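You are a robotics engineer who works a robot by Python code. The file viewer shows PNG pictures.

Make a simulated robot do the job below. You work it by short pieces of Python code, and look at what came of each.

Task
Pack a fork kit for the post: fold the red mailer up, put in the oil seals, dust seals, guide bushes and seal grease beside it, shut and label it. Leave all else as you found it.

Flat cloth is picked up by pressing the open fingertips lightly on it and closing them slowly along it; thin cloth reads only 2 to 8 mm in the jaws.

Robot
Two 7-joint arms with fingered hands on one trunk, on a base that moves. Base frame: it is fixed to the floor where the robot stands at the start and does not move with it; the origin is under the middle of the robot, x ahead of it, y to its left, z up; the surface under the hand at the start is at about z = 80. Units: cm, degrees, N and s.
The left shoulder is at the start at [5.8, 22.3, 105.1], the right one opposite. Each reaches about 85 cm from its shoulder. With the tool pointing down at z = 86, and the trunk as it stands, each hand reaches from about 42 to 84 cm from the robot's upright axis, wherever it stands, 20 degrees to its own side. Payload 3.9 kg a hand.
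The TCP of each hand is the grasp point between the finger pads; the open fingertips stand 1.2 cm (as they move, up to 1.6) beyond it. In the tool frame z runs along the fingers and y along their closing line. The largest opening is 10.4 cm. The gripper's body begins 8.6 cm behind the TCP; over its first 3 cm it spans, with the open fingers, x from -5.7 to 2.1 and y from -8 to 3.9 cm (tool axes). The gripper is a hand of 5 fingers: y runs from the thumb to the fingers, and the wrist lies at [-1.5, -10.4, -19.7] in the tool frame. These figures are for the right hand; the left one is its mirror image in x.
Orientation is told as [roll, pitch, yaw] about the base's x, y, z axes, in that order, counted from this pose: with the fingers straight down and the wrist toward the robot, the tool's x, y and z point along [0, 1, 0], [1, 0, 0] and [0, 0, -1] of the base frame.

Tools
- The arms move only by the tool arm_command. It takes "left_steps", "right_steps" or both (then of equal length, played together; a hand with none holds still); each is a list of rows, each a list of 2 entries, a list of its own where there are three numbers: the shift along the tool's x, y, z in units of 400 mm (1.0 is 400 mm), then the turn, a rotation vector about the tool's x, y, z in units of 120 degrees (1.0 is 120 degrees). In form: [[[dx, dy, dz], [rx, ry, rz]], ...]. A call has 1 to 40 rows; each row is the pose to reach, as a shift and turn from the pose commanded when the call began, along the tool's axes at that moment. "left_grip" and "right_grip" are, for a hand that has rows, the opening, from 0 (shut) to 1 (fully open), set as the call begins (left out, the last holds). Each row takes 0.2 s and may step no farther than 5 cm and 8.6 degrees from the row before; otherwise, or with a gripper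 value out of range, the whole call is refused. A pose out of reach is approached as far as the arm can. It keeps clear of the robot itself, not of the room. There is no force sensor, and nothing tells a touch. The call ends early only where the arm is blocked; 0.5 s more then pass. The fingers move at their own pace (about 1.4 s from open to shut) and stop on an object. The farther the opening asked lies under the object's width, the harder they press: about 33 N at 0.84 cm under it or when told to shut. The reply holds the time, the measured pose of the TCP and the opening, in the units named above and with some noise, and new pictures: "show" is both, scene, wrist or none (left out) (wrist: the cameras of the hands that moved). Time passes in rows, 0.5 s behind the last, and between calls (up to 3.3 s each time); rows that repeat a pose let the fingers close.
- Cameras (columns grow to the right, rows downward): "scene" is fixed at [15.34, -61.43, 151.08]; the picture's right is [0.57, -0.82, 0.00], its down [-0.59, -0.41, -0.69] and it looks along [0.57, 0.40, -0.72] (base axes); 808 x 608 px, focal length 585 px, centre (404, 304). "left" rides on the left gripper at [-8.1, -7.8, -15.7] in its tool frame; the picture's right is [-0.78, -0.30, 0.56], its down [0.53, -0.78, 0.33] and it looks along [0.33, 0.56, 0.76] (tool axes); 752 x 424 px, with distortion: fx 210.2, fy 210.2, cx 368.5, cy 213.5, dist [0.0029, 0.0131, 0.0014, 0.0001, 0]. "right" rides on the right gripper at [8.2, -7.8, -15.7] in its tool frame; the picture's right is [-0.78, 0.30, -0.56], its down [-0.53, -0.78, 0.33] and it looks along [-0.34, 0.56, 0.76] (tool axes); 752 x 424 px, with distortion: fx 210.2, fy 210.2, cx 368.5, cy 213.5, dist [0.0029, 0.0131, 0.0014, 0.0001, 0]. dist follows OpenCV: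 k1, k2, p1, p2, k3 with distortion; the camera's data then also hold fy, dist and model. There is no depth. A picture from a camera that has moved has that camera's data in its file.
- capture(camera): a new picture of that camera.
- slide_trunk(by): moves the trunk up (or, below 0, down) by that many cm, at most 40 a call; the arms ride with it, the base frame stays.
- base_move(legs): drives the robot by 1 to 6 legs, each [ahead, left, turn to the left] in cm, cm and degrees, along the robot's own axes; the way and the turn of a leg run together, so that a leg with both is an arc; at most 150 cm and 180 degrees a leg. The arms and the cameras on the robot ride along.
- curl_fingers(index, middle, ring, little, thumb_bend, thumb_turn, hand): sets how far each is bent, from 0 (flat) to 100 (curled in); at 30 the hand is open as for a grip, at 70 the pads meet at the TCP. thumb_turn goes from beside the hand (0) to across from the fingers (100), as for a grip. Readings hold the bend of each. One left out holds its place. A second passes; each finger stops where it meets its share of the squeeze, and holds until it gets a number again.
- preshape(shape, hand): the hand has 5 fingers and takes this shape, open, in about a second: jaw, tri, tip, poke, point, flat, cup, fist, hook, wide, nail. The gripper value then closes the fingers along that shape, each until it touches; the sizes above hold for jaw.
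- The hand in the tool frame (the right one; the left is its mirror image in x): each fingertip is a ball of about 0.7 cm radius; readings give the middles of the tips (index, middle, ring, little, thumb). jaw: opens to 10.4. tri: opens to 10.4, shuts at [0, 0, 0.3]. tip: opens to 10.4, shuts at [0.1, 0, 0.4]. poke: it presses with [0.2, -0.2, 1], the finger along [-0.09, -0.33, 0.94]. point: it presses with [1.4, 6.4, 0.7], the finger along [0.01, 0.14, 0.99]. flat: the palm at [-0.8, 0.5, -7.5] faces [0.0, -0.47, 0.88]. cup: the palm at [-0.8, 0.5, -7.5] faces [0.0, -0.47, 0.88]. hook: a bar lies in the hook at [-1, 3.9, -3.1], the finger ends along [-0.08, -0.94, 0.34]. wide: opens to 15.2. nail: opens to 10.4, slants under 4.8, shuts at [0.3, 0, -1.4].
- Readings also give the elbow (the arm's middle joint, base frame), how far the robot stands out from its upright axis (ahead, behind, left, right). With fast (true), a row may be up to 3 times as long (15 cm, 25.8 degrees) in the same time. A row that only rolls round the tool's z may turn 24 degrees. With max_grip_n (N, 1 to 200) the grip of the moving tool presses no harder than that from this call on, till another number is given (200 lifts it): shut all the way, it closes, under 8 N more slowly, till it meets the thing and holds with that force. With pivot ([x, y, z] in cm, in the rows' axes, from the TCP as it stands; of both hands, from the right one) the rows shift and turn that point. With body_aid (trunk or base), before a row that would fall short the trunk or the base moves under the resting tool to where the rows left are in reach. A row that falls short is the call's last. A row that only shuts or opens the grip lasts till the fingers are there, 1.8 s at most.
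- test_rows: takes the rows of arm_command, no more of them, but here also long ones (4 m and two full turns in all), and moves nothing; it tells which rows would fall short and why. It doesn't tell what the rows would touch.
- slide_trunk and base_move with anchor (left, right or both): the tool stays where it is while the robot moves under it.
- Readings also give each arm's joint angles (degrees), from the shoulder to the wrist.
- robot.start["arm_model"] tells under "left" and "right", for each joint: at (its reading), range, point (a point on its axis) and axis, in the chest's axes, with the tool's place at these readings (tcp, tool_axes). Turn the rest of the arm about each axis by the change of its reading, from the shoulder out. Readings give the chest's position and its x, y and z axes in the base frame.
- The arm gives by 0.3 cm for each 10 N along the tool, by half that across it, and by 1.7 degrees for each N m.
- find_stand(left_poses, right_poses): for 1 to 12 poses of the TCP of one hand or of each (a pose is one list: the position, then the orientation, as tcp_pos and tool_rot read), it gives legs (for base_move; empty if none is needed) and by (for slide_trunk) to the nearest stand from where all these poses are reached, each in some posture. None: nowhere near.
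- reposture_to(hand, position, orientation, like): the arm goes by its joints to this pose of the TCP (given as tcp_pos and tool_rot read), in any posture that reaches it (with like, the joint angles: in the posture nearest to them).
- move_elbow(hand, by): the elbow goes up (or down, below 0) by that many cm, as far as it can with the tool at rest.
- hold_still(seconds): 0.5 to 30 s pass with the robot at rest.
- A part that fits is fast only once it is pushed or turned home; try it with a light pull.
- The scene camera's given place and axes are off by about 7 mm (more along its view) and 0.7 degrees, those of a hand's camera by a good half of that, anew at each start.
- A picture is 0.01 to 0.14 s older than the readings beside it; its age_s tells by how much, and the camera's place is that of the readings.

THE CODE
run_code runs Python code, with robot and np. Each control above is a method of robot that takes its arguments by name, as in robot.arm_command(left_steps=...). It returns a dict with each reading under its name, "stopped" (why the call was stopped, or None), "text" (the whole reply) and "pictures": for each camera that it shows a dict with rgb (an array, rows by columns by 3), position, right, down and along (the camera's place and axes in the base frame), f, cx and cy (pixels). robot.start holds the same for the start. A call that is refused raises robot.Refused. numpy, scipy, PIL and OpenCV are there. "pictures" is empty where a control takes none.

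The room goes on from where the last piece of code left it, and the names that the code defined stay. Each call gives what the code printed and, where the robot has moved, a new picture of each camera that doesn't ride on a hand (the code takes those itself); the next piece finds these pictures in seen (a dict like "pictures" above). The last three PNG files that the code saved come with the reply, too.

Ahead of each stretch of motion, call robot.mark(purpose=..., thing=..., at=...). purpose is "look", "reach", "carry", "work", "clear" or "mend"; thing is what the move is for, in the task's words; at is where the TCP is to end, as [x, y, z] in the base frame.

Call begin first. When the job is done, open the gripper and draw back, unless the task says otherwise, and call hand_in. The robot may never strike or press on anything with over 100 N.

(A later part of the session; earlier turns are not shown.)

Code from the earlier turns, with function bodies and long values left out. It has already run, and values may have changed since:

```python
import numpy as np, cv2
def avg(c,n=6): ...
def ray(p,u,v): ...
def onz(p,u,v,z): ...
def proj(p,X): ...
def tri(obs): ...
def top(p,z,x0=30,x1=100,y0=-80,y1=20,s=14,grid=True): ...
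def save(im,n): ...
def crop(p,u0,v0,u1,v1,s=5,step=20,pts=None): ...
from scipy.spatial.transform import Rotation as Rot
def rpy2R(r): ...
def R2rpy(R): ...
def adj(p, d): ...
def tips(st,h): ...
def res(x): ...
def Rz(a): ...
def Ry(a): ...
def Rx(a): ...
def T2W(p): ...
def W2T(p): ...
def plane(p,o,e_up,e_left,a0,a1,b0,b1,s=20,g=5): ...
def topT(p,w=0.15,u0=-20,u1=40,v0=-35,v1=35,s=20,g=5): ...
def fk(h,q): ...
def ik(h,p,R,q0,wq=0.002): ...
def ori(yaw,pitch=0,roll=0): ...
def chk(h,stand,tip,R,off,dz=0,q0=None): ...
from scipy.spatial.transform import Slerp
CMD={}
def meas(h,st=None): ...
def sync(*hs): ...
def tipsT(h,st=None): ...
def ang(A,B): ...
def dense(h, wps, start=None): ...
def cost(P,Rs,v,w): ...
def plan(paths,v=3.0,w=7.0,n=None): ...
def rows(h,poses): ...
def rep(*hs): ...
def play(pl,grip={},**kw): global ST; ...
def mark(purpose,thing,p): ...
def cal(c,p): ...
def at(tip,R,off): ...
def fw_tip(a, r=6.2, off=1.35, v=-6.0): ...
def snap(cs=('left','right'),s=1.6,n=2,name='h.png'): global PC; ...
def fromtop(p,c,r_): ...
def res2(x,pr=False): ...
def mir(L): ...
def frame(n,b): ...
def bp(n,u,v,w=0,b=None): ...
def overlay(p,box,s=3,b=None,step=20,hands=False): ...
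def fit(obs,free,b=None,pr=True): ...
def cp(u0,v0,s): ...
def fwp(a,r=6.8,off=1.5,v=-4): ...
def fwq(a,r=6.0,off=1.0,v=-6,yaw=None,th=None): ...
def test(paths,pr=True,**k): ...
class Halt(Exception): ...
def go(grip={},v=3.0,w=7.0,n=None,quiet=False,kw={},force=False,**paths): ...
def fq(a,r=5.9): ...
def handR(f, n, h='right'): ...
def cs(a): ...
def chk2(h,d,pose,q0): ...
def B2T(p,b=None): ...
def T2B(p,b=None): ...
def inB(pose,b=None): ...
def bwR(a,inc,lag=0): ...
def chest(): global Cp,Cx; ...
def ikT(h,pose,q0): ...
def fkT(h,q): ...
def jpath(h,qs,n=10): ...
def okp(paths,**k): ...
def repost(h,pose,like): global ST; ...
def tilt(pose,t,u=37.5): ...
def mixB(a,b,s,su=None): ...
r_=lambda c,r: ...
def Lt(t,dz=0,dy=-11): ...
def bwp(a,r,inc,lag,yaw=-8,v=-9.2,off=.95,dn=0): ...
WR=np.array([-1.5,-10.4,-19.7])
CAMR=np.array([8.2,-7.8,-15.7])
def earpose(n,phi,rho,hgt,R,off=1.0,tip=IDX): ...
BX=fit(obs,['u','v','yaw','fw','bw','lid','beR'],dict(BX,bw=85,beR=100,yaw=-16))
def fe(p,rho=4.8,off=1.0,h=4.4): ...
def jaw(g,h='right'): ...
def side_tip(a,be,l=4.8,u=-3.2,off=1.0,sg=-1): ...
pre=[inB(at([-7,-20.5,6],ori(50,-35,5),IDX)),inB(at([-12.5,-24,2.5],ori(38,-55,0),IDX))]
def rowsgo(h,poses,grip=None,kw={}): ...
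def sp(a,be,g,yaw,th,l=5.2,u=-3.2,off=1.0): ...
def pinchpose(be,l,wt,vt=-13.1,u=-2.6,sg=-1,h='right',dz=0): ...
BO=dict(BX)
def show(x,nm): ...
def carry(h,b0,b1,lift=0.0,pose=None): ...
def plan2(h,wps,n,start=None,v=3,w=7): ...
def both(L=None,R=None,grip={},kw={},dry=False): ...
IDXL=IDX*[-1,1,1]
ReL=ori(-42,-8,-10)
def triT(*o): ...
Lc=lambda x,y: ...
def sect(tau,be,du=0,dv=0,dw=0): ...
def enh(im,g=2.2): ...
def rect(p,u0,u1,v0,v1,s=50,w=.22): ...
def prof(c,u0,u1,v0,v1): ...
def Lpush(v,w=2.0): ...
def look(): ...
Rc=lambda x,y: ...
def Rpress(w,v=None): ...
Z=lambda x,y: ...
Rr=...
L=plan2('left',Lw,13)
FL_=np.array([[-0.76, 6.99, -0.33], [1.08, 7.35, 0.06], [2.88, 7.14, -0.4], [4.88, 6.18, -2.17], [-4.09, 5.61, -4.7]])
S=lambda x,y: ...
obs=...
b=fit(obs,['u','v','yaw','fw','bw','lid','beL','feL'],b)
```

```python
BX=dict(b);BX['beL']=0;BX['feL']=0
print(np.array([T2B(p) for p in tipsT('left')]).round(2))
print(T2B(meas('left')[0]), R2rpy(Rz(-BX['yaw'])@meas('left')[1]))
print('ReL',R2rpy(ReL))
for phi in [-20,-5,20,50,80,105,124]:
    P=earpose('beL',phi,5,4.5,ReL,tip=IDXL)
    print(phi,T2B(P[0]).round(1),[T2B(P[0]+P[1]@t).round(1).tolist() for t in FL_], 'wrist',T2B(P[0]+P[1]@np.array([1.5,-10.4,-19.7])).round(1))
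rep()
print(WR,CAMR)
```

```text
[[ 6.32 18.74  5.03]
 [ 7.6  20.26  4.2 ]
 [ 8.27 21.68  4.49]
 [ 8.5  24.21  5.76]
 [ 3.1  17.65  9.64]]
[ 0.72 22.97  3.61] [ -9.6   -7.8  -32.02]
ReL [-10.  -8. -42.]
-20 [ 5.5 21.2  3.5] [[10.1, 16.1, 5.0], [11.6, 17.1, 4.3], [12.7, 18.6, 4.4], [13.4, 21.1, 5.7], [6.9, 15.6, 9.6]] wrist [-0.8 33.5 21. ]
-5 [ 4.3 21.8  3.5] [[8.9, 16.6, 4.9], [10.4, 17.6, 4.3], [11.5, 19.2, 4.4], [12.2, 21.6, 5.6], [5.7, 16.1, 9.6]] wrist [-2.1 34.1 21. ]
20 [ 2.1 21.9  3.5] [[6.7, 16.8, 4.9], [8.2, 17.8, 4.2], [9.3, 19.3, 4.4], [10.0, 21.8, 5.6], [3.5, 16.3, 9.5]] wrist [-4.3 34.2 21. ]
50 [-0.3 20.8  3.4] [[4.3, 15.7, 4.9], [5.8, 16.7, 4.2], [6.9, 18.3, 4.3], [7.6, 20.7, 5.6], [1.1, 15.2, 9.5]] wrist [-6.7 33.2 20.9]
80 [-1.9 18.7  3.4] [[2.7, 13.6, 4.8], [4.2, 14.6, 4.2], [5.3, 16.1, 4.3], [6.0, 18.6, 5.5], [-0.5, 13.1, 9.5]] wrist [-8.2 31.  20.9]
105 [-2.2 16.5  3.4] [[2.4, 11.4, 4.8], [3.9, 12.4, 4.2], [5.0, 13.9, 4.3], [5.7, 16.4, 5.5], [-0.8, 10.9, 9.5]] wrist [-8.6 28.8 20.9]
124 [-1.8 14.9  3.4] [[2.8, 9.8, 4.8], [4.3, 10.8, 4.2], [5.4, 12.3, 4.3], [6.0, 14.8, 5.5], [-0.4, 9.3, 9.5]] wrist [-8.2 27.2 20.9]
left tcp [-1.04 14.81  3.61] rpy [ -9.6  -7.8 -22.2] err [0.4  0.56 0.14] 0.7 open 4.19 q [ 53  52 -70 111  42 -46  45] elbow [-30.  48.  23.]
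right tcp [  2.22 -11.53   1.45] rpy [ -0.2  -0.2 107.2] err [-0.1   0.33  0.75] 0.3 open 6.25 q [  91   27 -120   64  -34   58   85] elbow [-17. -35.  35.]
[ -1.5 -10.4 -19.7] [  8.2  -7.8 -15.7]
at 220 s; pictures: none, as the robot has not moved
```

```python
RB=Rz(BX['yaw'])@ReL
Rnow=CMD['left'][1]
wps=[at(B2T([6.6,20.9,4.9]),Rnow,IDXL),at(B2T([9.3,20.6,4.9]),RB,IDXL),at(B2T([9.5,17.6,4.8]),RB,IDXL)]+[earpose('beL',phi,5.1,4.5,ReL,tip=IDXL) for phi in [10,30,55,80,105,124]]
print(test({'left':wps},v=2.0))
mark('mend','back-left corner flap',wps[2][0])
go(left=wps[:3],v=2.0)
snap(())
save(overlay(PC['scene'],(300,240,520,440),5),'o.png')
```

```text
12 rows: every row is in reach
True
left tcp [ 2.99 15.39  3.44] rpy [-10.   -8.  -32.2] err [-0.04  0.18 -0.13] 0.0 open 4.22 q [ 61  50 -75  98  65 -37  18] elbow [-28.  47.  25.]
at 222 s; pictures: scene, o.png
```

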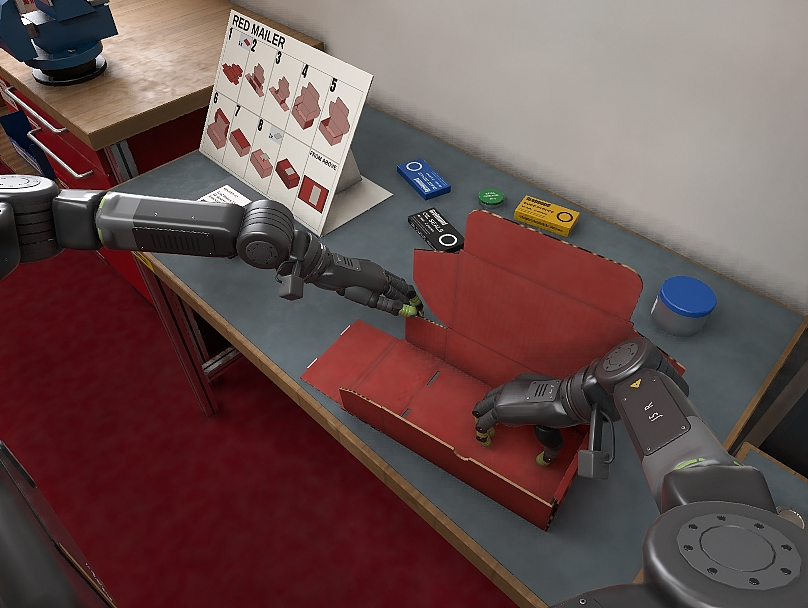

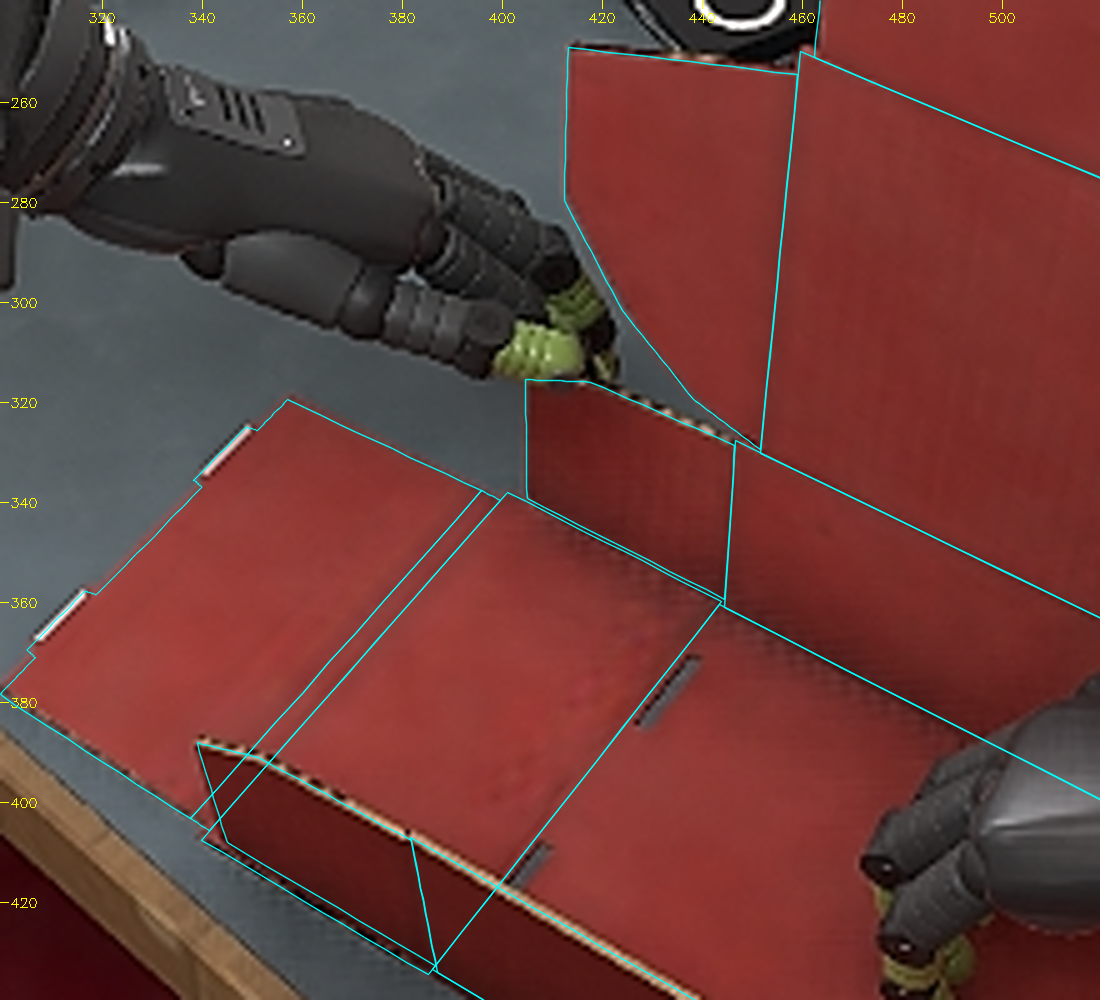

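```python
mark('work','back-left corner flap',wps[-1][0])
go(left=wps[3:],v=2.2)
snap(())
b=dict(BX);b['beL']=118
save(overlay(PC['scene'],(300,240,520,440),5,b),'o.png')
def feLR(phi): return ori(-np.interp(phi,[0,40,120],[56,42,28]), np.interp(phi,[0,45,90],[-35,-25,-8]), -10)
def fepose(phi,rho=4.8,h=4.4,off=1.0): return earpose('feL',phi,rho,h,feLR(phi),off=off,tip=IDXL)
for phi,off in [(0,3.4),(0,1),(20,1),(45,1),(70,1),(95,1),(124,1)]:
    P=fepose(phi,off=off)
    print(phi,T2B(P[0]).round(1),[T2B(P[0]+P[1]@t).round(1).tolist() for t in FL_], 'wrist',T2B(P[0]+P[1]@np.array([1.5,-10.4,-19.7])).round(1))
```

```text
left tcp [-2.22  6.58  3.47] rpy [-10.   -7.9 -32.2] err [0.03 0.25 0.07] 0.1 open 4.22 q [ 56  42 -74 109  43 -47  41] elbow [-26.  44.  22.]
0 [-14.1  21.6  -0. ] [[-11.7, 16.6, 4.3], [-9.8, 17.0, 4.0], [-8.4, 18.3, 4.0], [-7.4, 20.9, 4.6], [-16.0, 18.5, 7.6]] wrist [-21.   40.5   9.7]
0 [-11.8  21.6   0.2] [[-9.3, 16.6, 4.6], [-7.4, 17.0, 4.3], [-6.0, 18.3, 4.3], [-5.0, 20.9, 4.8], [-13.6, 18.5, 7.8]] wrist [-18.6  40.5  10. ]
20 [-10.9  21.5   0.9] [[-7.6, 16.7, 4.8], [-5.8, 17.3, 4.4], [-4.6, 18.7, 4.4], [-3.9, 21.4, 5.1], [-11.9, 17.8, 8.3]] wrist [-19.4  38.8  12.1]
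45 [-9.8 20.5  1.7] [[-5.6, 15.9, 5.1], [-4.0, 16.8, 4.6], [-3.0, 18.4, 4.6], [-2.6, 21.0, 5.5], [-9.8, 16.2, 8.9]] wrist [-19.8  35.7  14.7]
70 [-9.  18.9  2.9] [[-4.1, 14.3, 5.3], [-2.6, 15.4, 4.7], [-1.7, 17.0, 4.8], [-1.4, 19.7, 5.8], [-7.7, 13.9, 9.6]] wrist [-18.2  31.8  18.6]
95 [-8.8 16.6  3.9] [[-3.4, 12.3, 5.3], [-2.1, 13.6, 4.7], [-1.3, 15.2, 4.8], [-1.0, 17.8, 6.1], [-6.5, 11.3, 10.0]] wrist [-17.1  27.7  21.4]
124 [-9.5 13.7  3.9] [[-3.7, 9.9, 5.3], [-2.5, 11.2, 4.7], [-1.8, 13.0, 4.8], [-1.8, 15.5, 6.0], [-6.7, 8.6, 10.0]] wrist [-18.6  24.1  21.4]
at 225 s; pictures: scene, o.png
```

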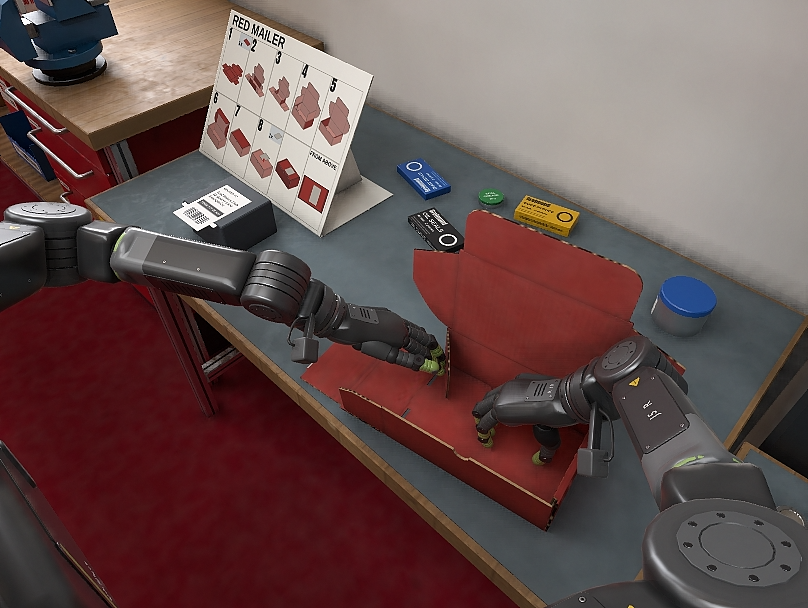

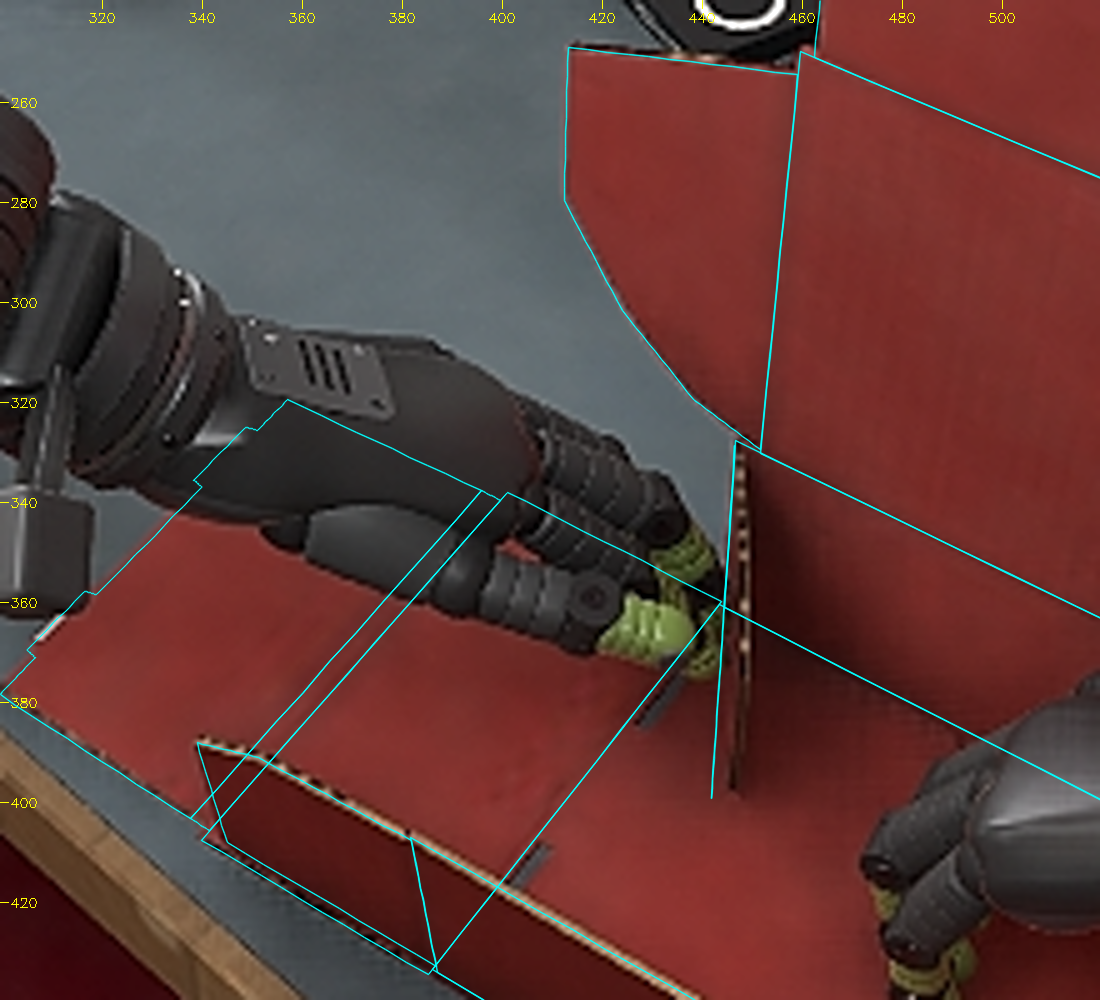

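```python
Rf=lambda phi:Rz(BX['yaw'])@feLR(phi)
Rm=lambda t:Slerp([0,1],Rot.from_matrix([RB,Rf(0)]))(t).as_matrix()
app=[at(B2T([2.2,16.5,5.0]),Rm(.15),IDXL),at(B2T([-2.5,22.0,5.0]),Rm(.45),IDXL),at(B2T([-9.5,22.5,4.6]),Rm(.85),IDXL),at(B2T([-12.4,20,4.4]),Rm(1),IDXL),fepose(0,off=4.0)]
sw=[fepose(0,off=1.5)]+[fepose(p) for p in [20,45,70,95,124]]
LA=plan2('left',app,12);LS=plan2('left',sw,11,start=app[-1])
both(LA+LS,dry=True)
mark('reach','front-left corner flap',app[-1][0])
both(LA)
snap(())
b=dict(BX);b['beL']=82
save(overlay(PC['scene'],(240,280,480,480),5,b),'o.png')
```

```text
23 rows ok
left tcp [-16.03  10.9    0.1 ] rpy [-10. -35. -46.] err [-0.    0.13  0.21] 0.2 open 4.26 q [ 10  62 -54 121  43   0   6] elbow [-44.  51.  20.]
at 228 s; pictures: scene, o.png
```

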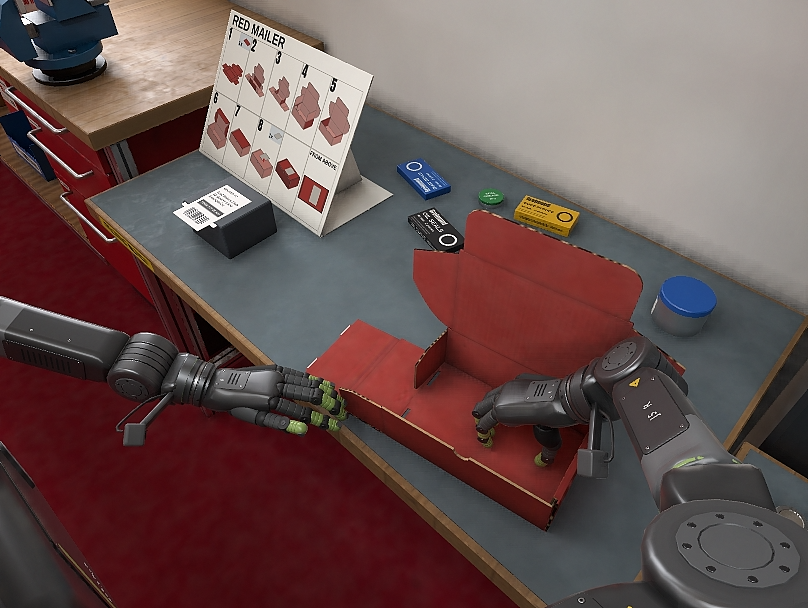

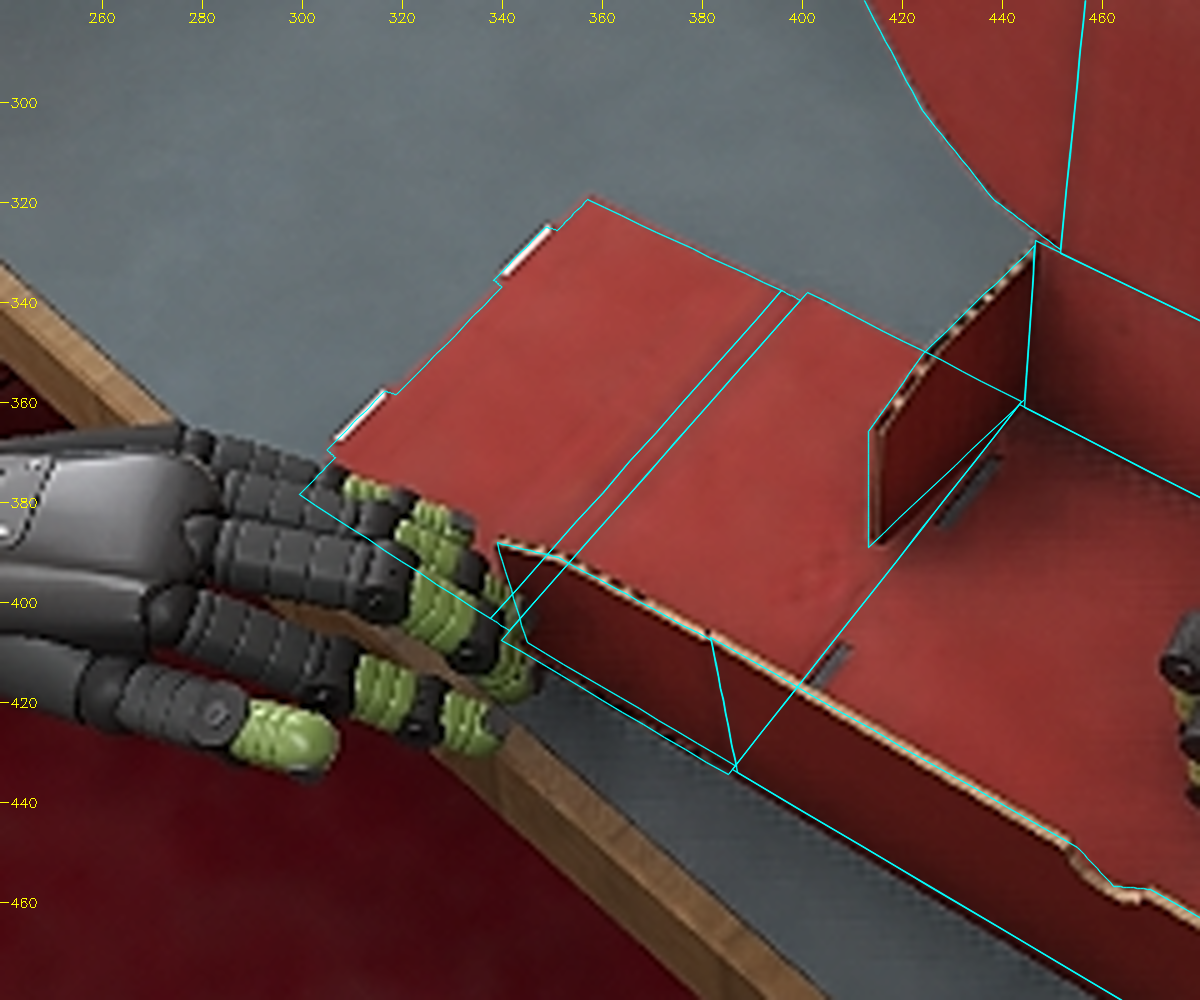

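```python
BX['beL']=85
mark('work','front-left corner flap',sw[-1][0])
both(LS)
snap()
b=dict(BX);b['feL']=124
save(overlay(PC['scene'],(280,280,520,480),5,b),'o.png')
```

```text
left tcp [-9.44  4.    4.01] rpy [ -9.9  -7.8 -18.1] err [0.04 0.05 0.12] 0.2 open 3.89 q [ 20  23 -41 126  14 -78  36] elbow [-37.  34.   8.]
at 231 s; pictures: scene, h.png, o.png
```

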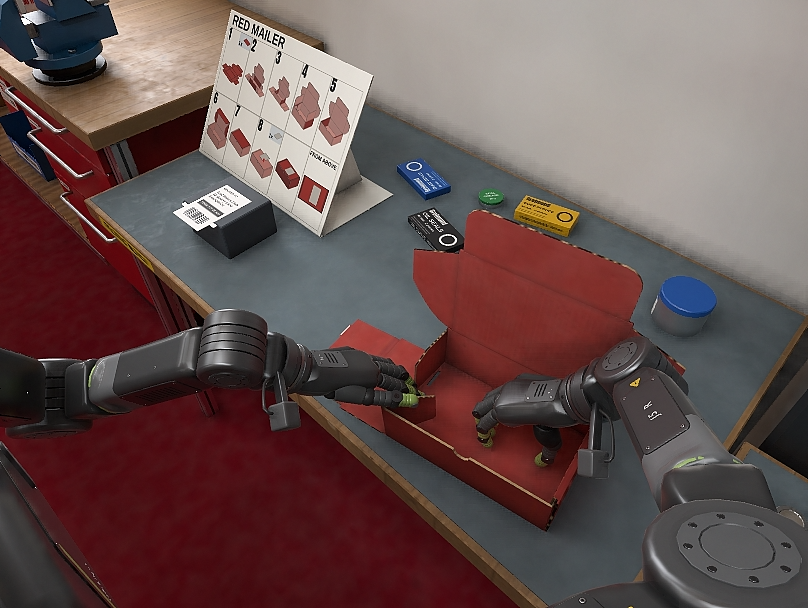

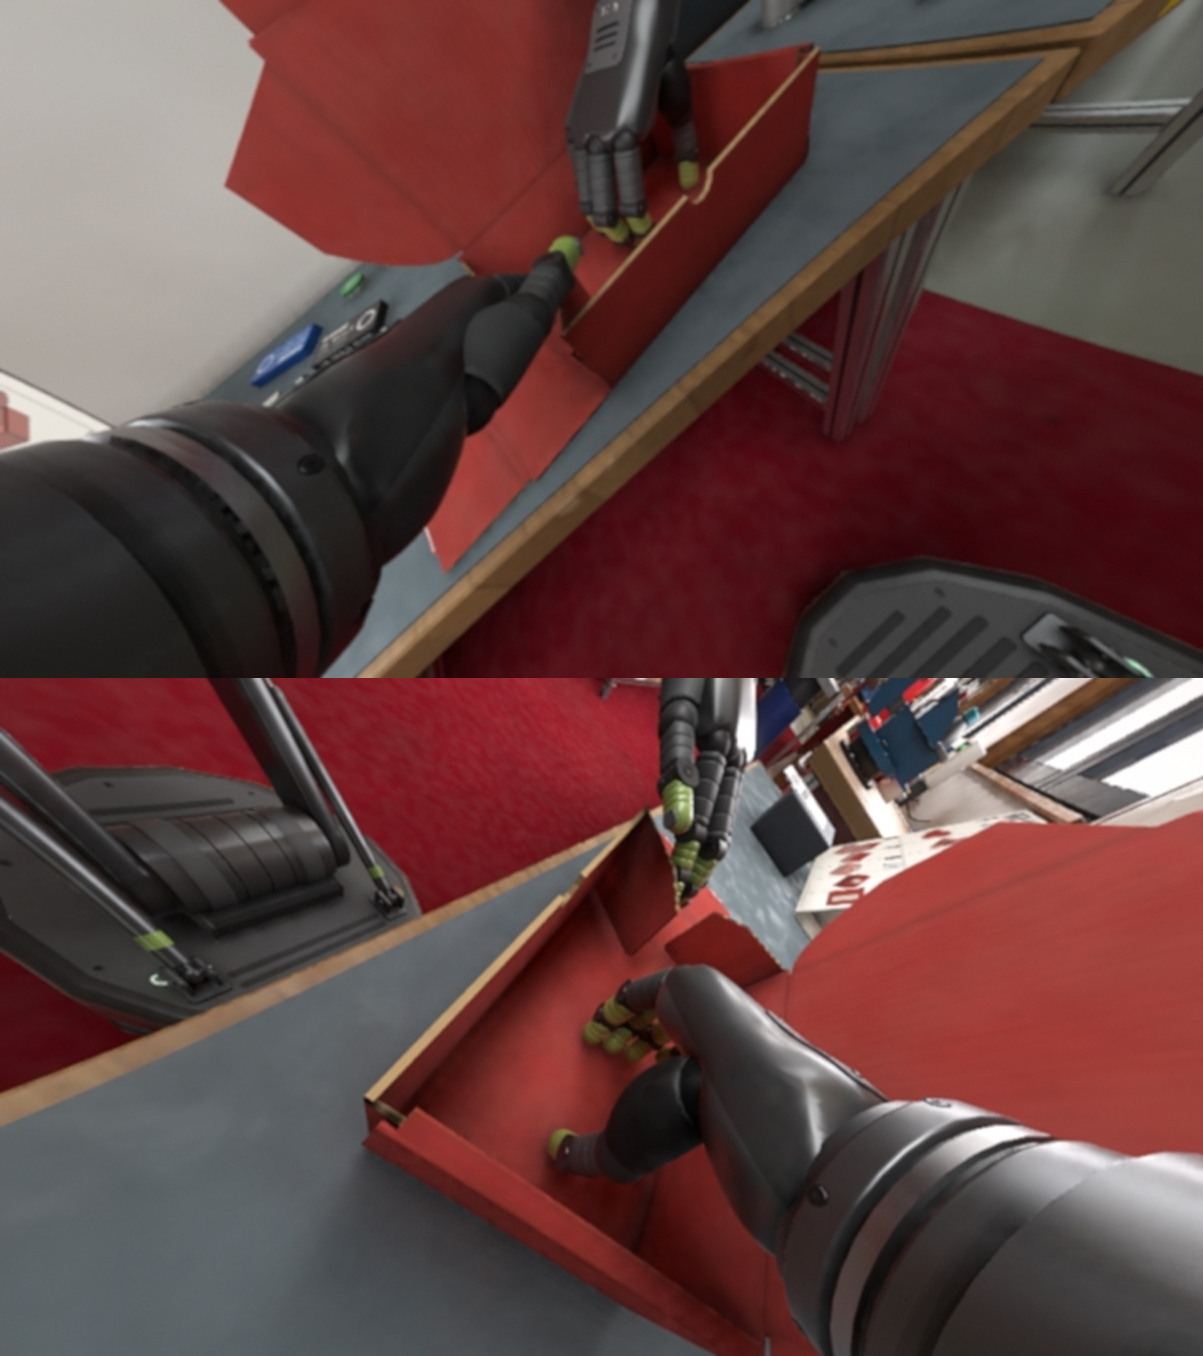

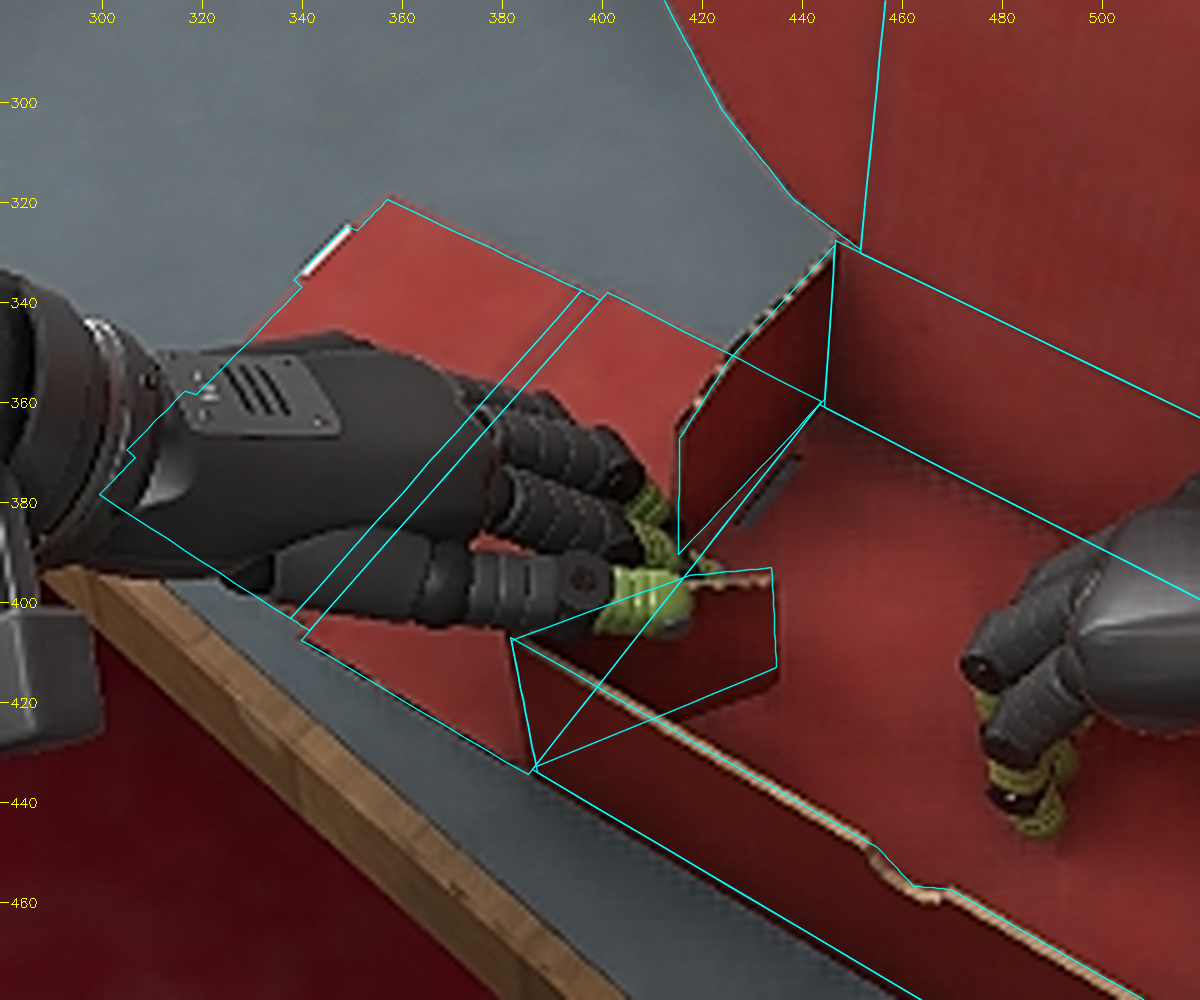

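```python
am=robot.start['arm_model']['right']
print([ (j['range']) for j in am['joints']] if 'joints' in am else am)
print(BO)
def show_(L,b): 
    for p,R in L: print(T2B(p,b).round(1),R2rpy(Rz(-b['yaw'])@R).round(0))
for nm in ['pre','und','lift','seq']:
    print(nm);show_(globals()[nm],BO)
```

```text
{'at': [30.56, 117.5, -26.95, 119.23, 97.0, -39.78, 22.99], 'range': [[-66.0, 170.0], [-23.0, 147.0], [-147.0, 147.0], [2.0, 144.0], [-164.0, 164.0], [-115.0, 115.0], [-172.0, 172.0]], 'point': [[3.92, -15.09, -0.31], [3.92, -22.04, -0.29], [1.61, -30.75, 3.63], [-1.86, -51.48, 13.01], [8.0, -50.82, 12.85], [27.81, -45.68, 10.79], [31.81, -45.69, 7.02]], 'axis': [[-0.0004, -1.0, 0.0025], [-0.8604, -0.0009, -0.5095], [-0.2357, -0.8859, 0.3996], [-0.0128, 0.4139, 0.9102], [0.9631, 0.2499, -0.1001], [0.2685, -0.9192, 0.288], [0.7273, -0.0026, -0.6863]], 'slides': [False, False, False, False, False, False, False], 'tcp': [41.41, -44.25, -6.91], 'tool_axes': [[-0.0004, 1.0, -0.0042], [0.9858, 0.0011, 0.1678], [0.1678, -0.0041, -0.9858]]}
{'fw': 77.5, 'bw': 93, 'lid': -1, 'tuck': 0.0, 'feL': 0, 'beL': 0.0, 'wiL': 0.0, 'oL': 0.0, 'sL': 0.0, 'iL': 0.0, 'feR': 79, 'beR': 92, 'wiR': 0.0, 'oR': 87, 'sR': 70, 'iR': 48, 'u': -1.66, 'v': 5.09, 'w': 0, 'yaw': -15.3, 'pitch': 0, 'roll': 0}
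pre
[-10.1 -25.2   1.8] [  5. -35.  50.]
[-15.2 -26.9  -3.3] [  0. -55.  38.]
und
[-12.9 -26.1  -7.4] [  0. -62.  30.]
[ -7.8 -25.9  -7.6] [  0. -62.  30.]
lift
[ -7.5 -26.5  -4.8] [  0. -62.  31.]
[ -6.5 -26.6  -1.4] [  0. -62.  36.]
[ -5.6 -24.8   3.5] [ -0. -62.  48.]
[ -4.7 -21.4   7.4] [ -0. -58.  63.]
[ -3.8 -16.9   9.2] [  0. -54.  77.]
seq
[ -3.4 -15.5  10.5] [  0. -53.  80.]
[ -2.9 -13.8  11. ] [ -0. -51.  83.]
[ -2.8 -12.5  10.8] [  0. -49.  86.]
[ -2.7 -11.6  10.4] [  0. -46.  88.]
[ -2.6 -10.8   9.7] [  0. -43.  90.]
[ -2.6 -10.2   8.9] [  0. -40.  90.]
[-2.6 -9.8  7.9] [  0. -36.  90.]
[-2.6 -9.7  7.2] [  0. -33.  90.]
[-2.6 -9.8  6.8] [  0. -31.  90.]
at 231 s; pictures: none, as the robot has not moved
```

```python
BN=dict(BX);BN.update(u=-0.6,v=-7.2,yaw=18.3,feL=85)
def mirB(pose,b0,b1,du=0):
    p=T2B(pose[0],b0);r=R2rpy(Rz(-b0['yaw'])@pose[1])
    return inB((np.array([p[0]+du,-p[1],p[2]]),ori(-r[2],r[1],-r[0])),b1)
preL=[mirB(x,BO,BN) for x in pre]
Lw=[at(B2T([-4.8,15.5,5.8]),Rf(95),IDXL),preL[0]]
LA=plan2('left',Lw,11)
p0,Rr=CMD['right']
r1=(p0+[0,0,.35],Rr)
r2=carry('right',BX,BN,pose=r1)
RA=[r1]*4+plan2('right',[r2],8,start=r1)+[(r2[0]-[0,0,.35],r2[1])]
both(LA,RA,dry=True)
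mark('carry','red mailer',r2[0])
both(LA,RA)
ST=robot.preshape(shape='jaw',hand='left')
snap()
save(overlay(PC['scene'],(260,180,680,580),3,BN),'o.png')
```

```text
13 rows ok
left tcp [-17.96  13.75   2.03] rpy [ -4.6 -35.  -31.8] err [0.16 0.18 0.21] 0.4 open 3.68 q [-25  46 -19 133   7 -15  25] elbow [-56.  46.  15.]
right tcp [  0.04 -10.89   1.44] rpy [ -0.4  -0.2 115.9] err [-0.08  0.16  0.74] 0.5 open 6.19 q [  91   27 -120   67  -36   61   81] elbow [-16. -35.  35.]
at 235 s; pictures: scene, h.png, o.png
```

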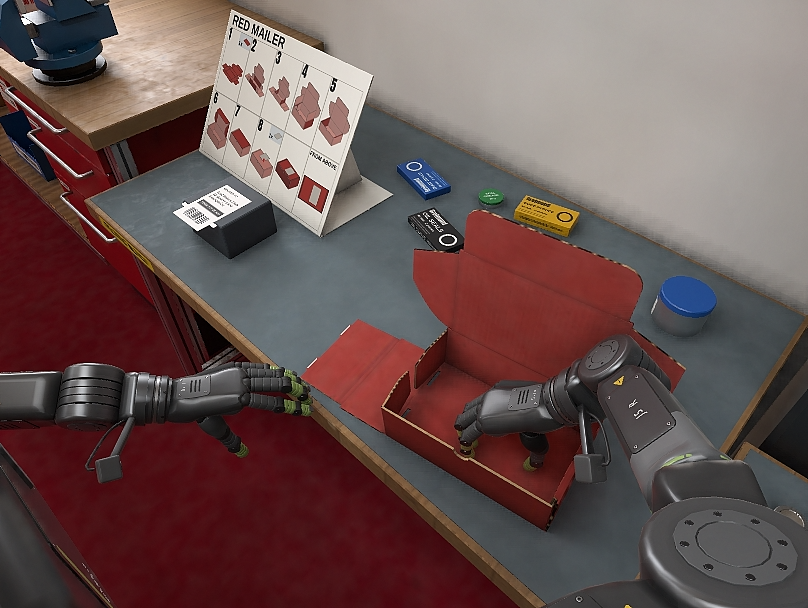

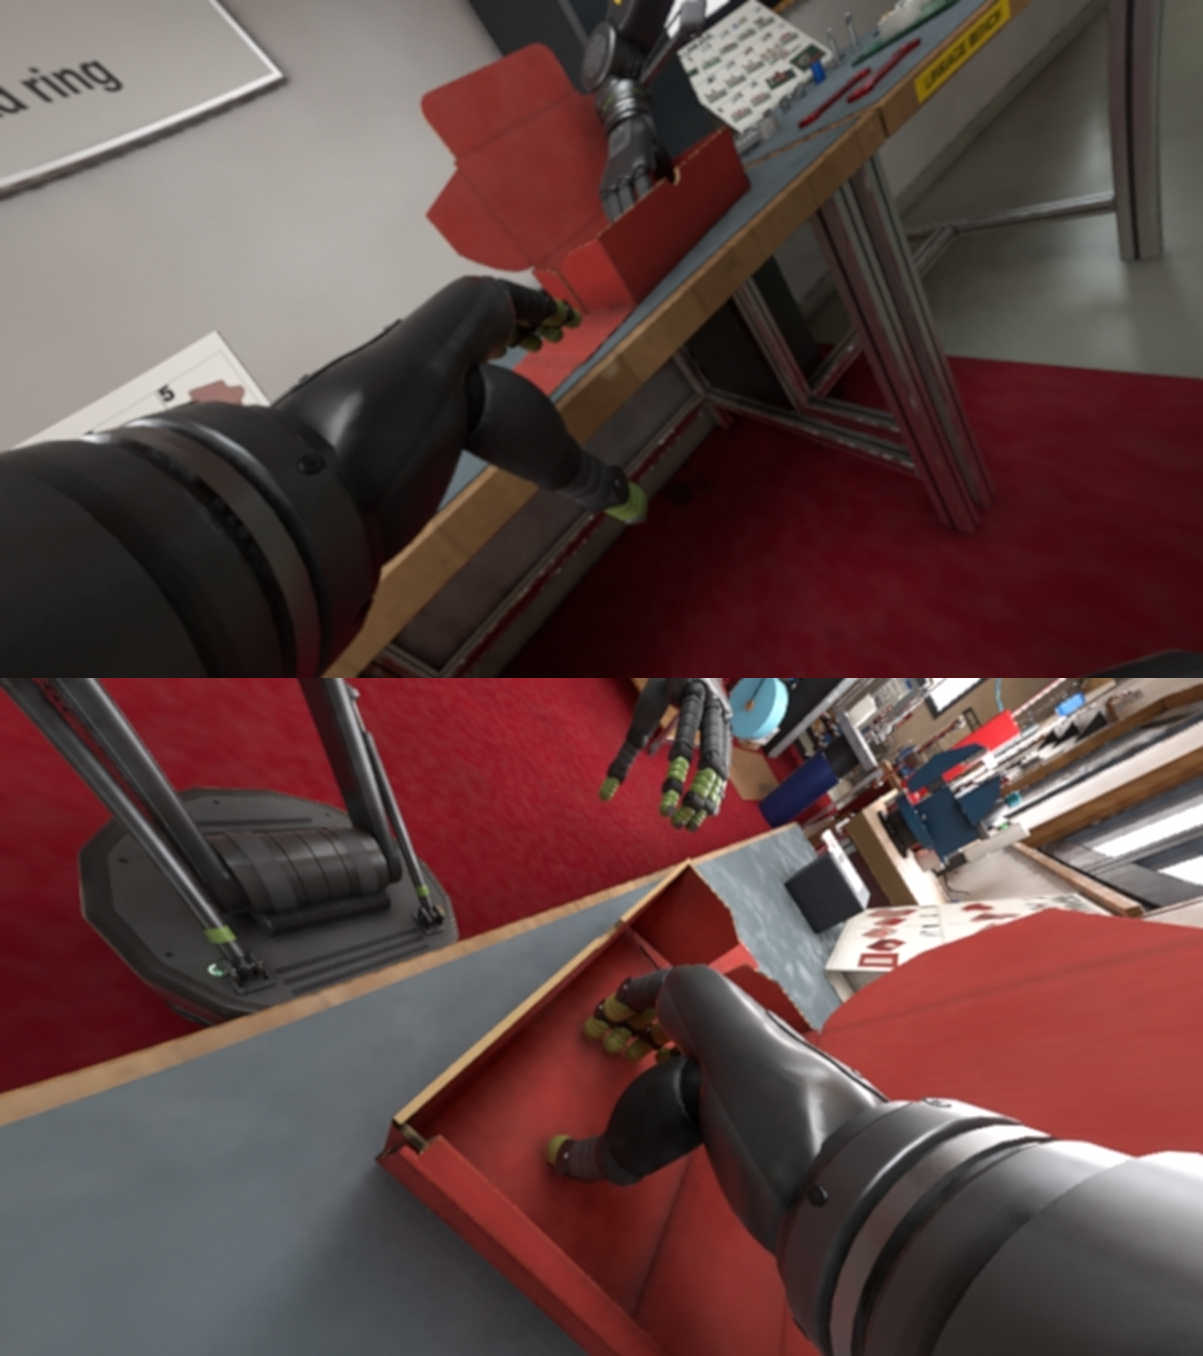

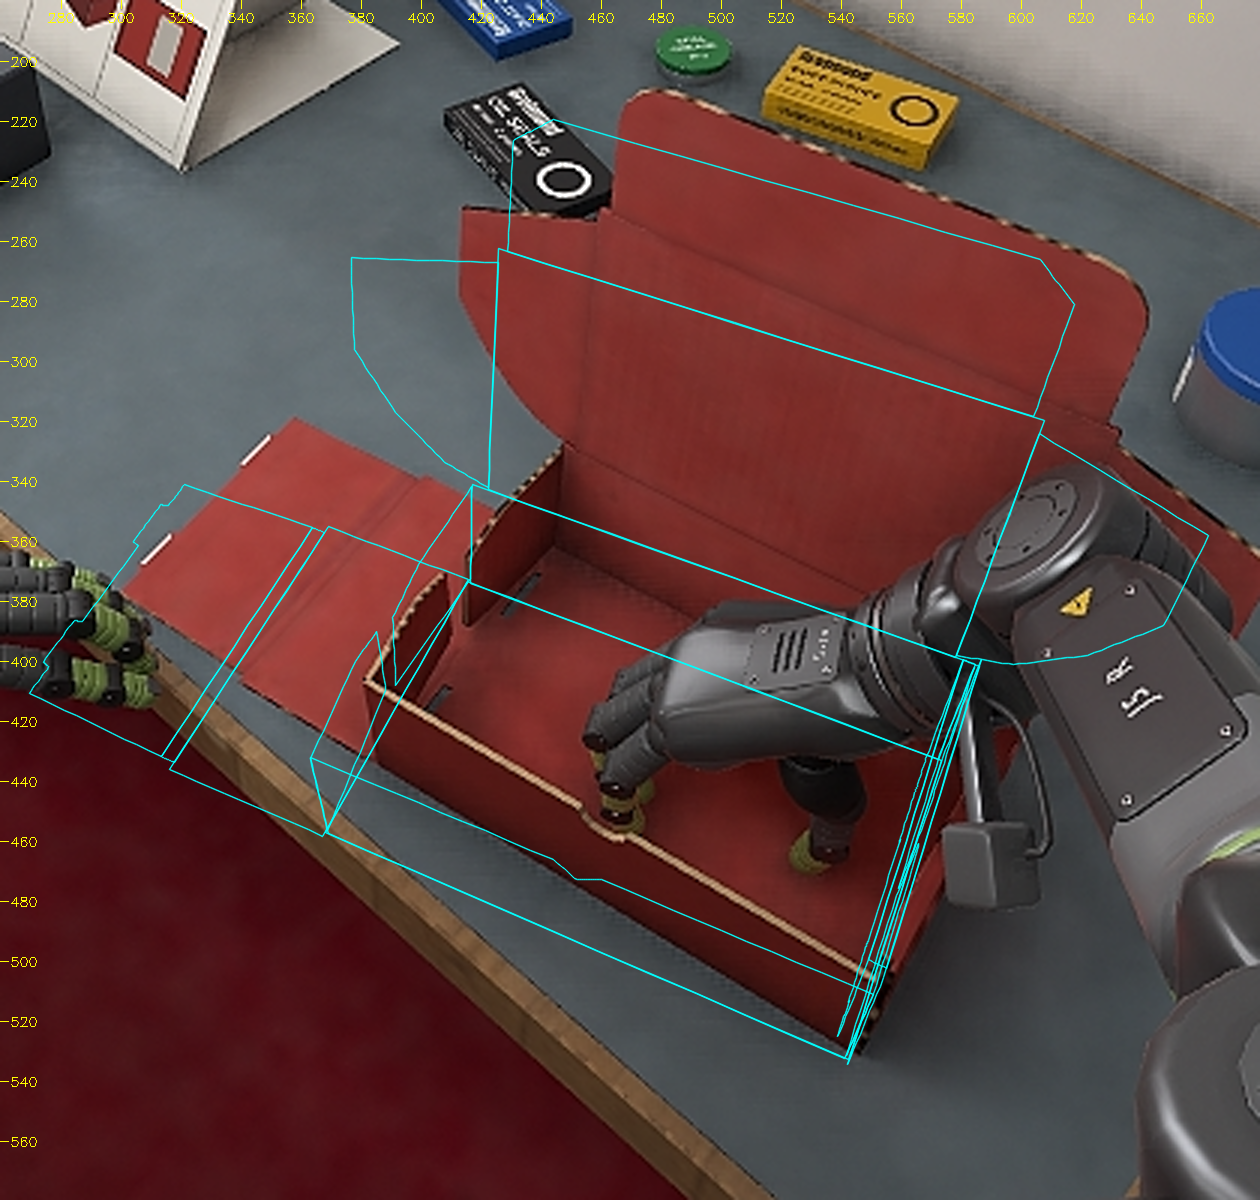

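```python
BX['feL']=85
J=jaw(.6)
print(np.array([T2B(p) for p in tipsT('right')]).round(2))
def Rin(u,v,w,yaw=97,roll=8,b=None): return inB(at(np.array([u,v,w]),ori(yaw,0,roll),J[0]),b)
w1=(CMD['right'][0]+[0,0,1.3],CMD['right'][1])
wps=[w1,Rin(-5.6,5,1.8),Rin(-7.2,5,1.8),Rin(-10.6,4.9,1.8,yaw=101)]
mark('mend','red mailer',wps[-1][0])
go(right=wps,v=1.3)
snap(())
b=dict(BX);b.update(u=-.9,v=-8.2,yaw=15.3)
save(overlay(PC['scene'],(260,180,680,580),3,b),'o.png')
```

```text
[[-4.23  0.94  1.07]
 [-2.58  1.43  1.09]
 [-1.12  2.06  1.55]
 [ 0.39  2.61  2.62]
 [-1.54 -6.38  1.07]]
right tcp [-7.21 -8.3   2.09] rpy [  7.9   0.2 110.5] err [-0.05 -0.07 -0.  ] 0.4 open 6.11 q [  96   28 -124   83  -37   52   98] elbow [-17. -36.  37.]
at 238 s; pictures: scene, o.png
```

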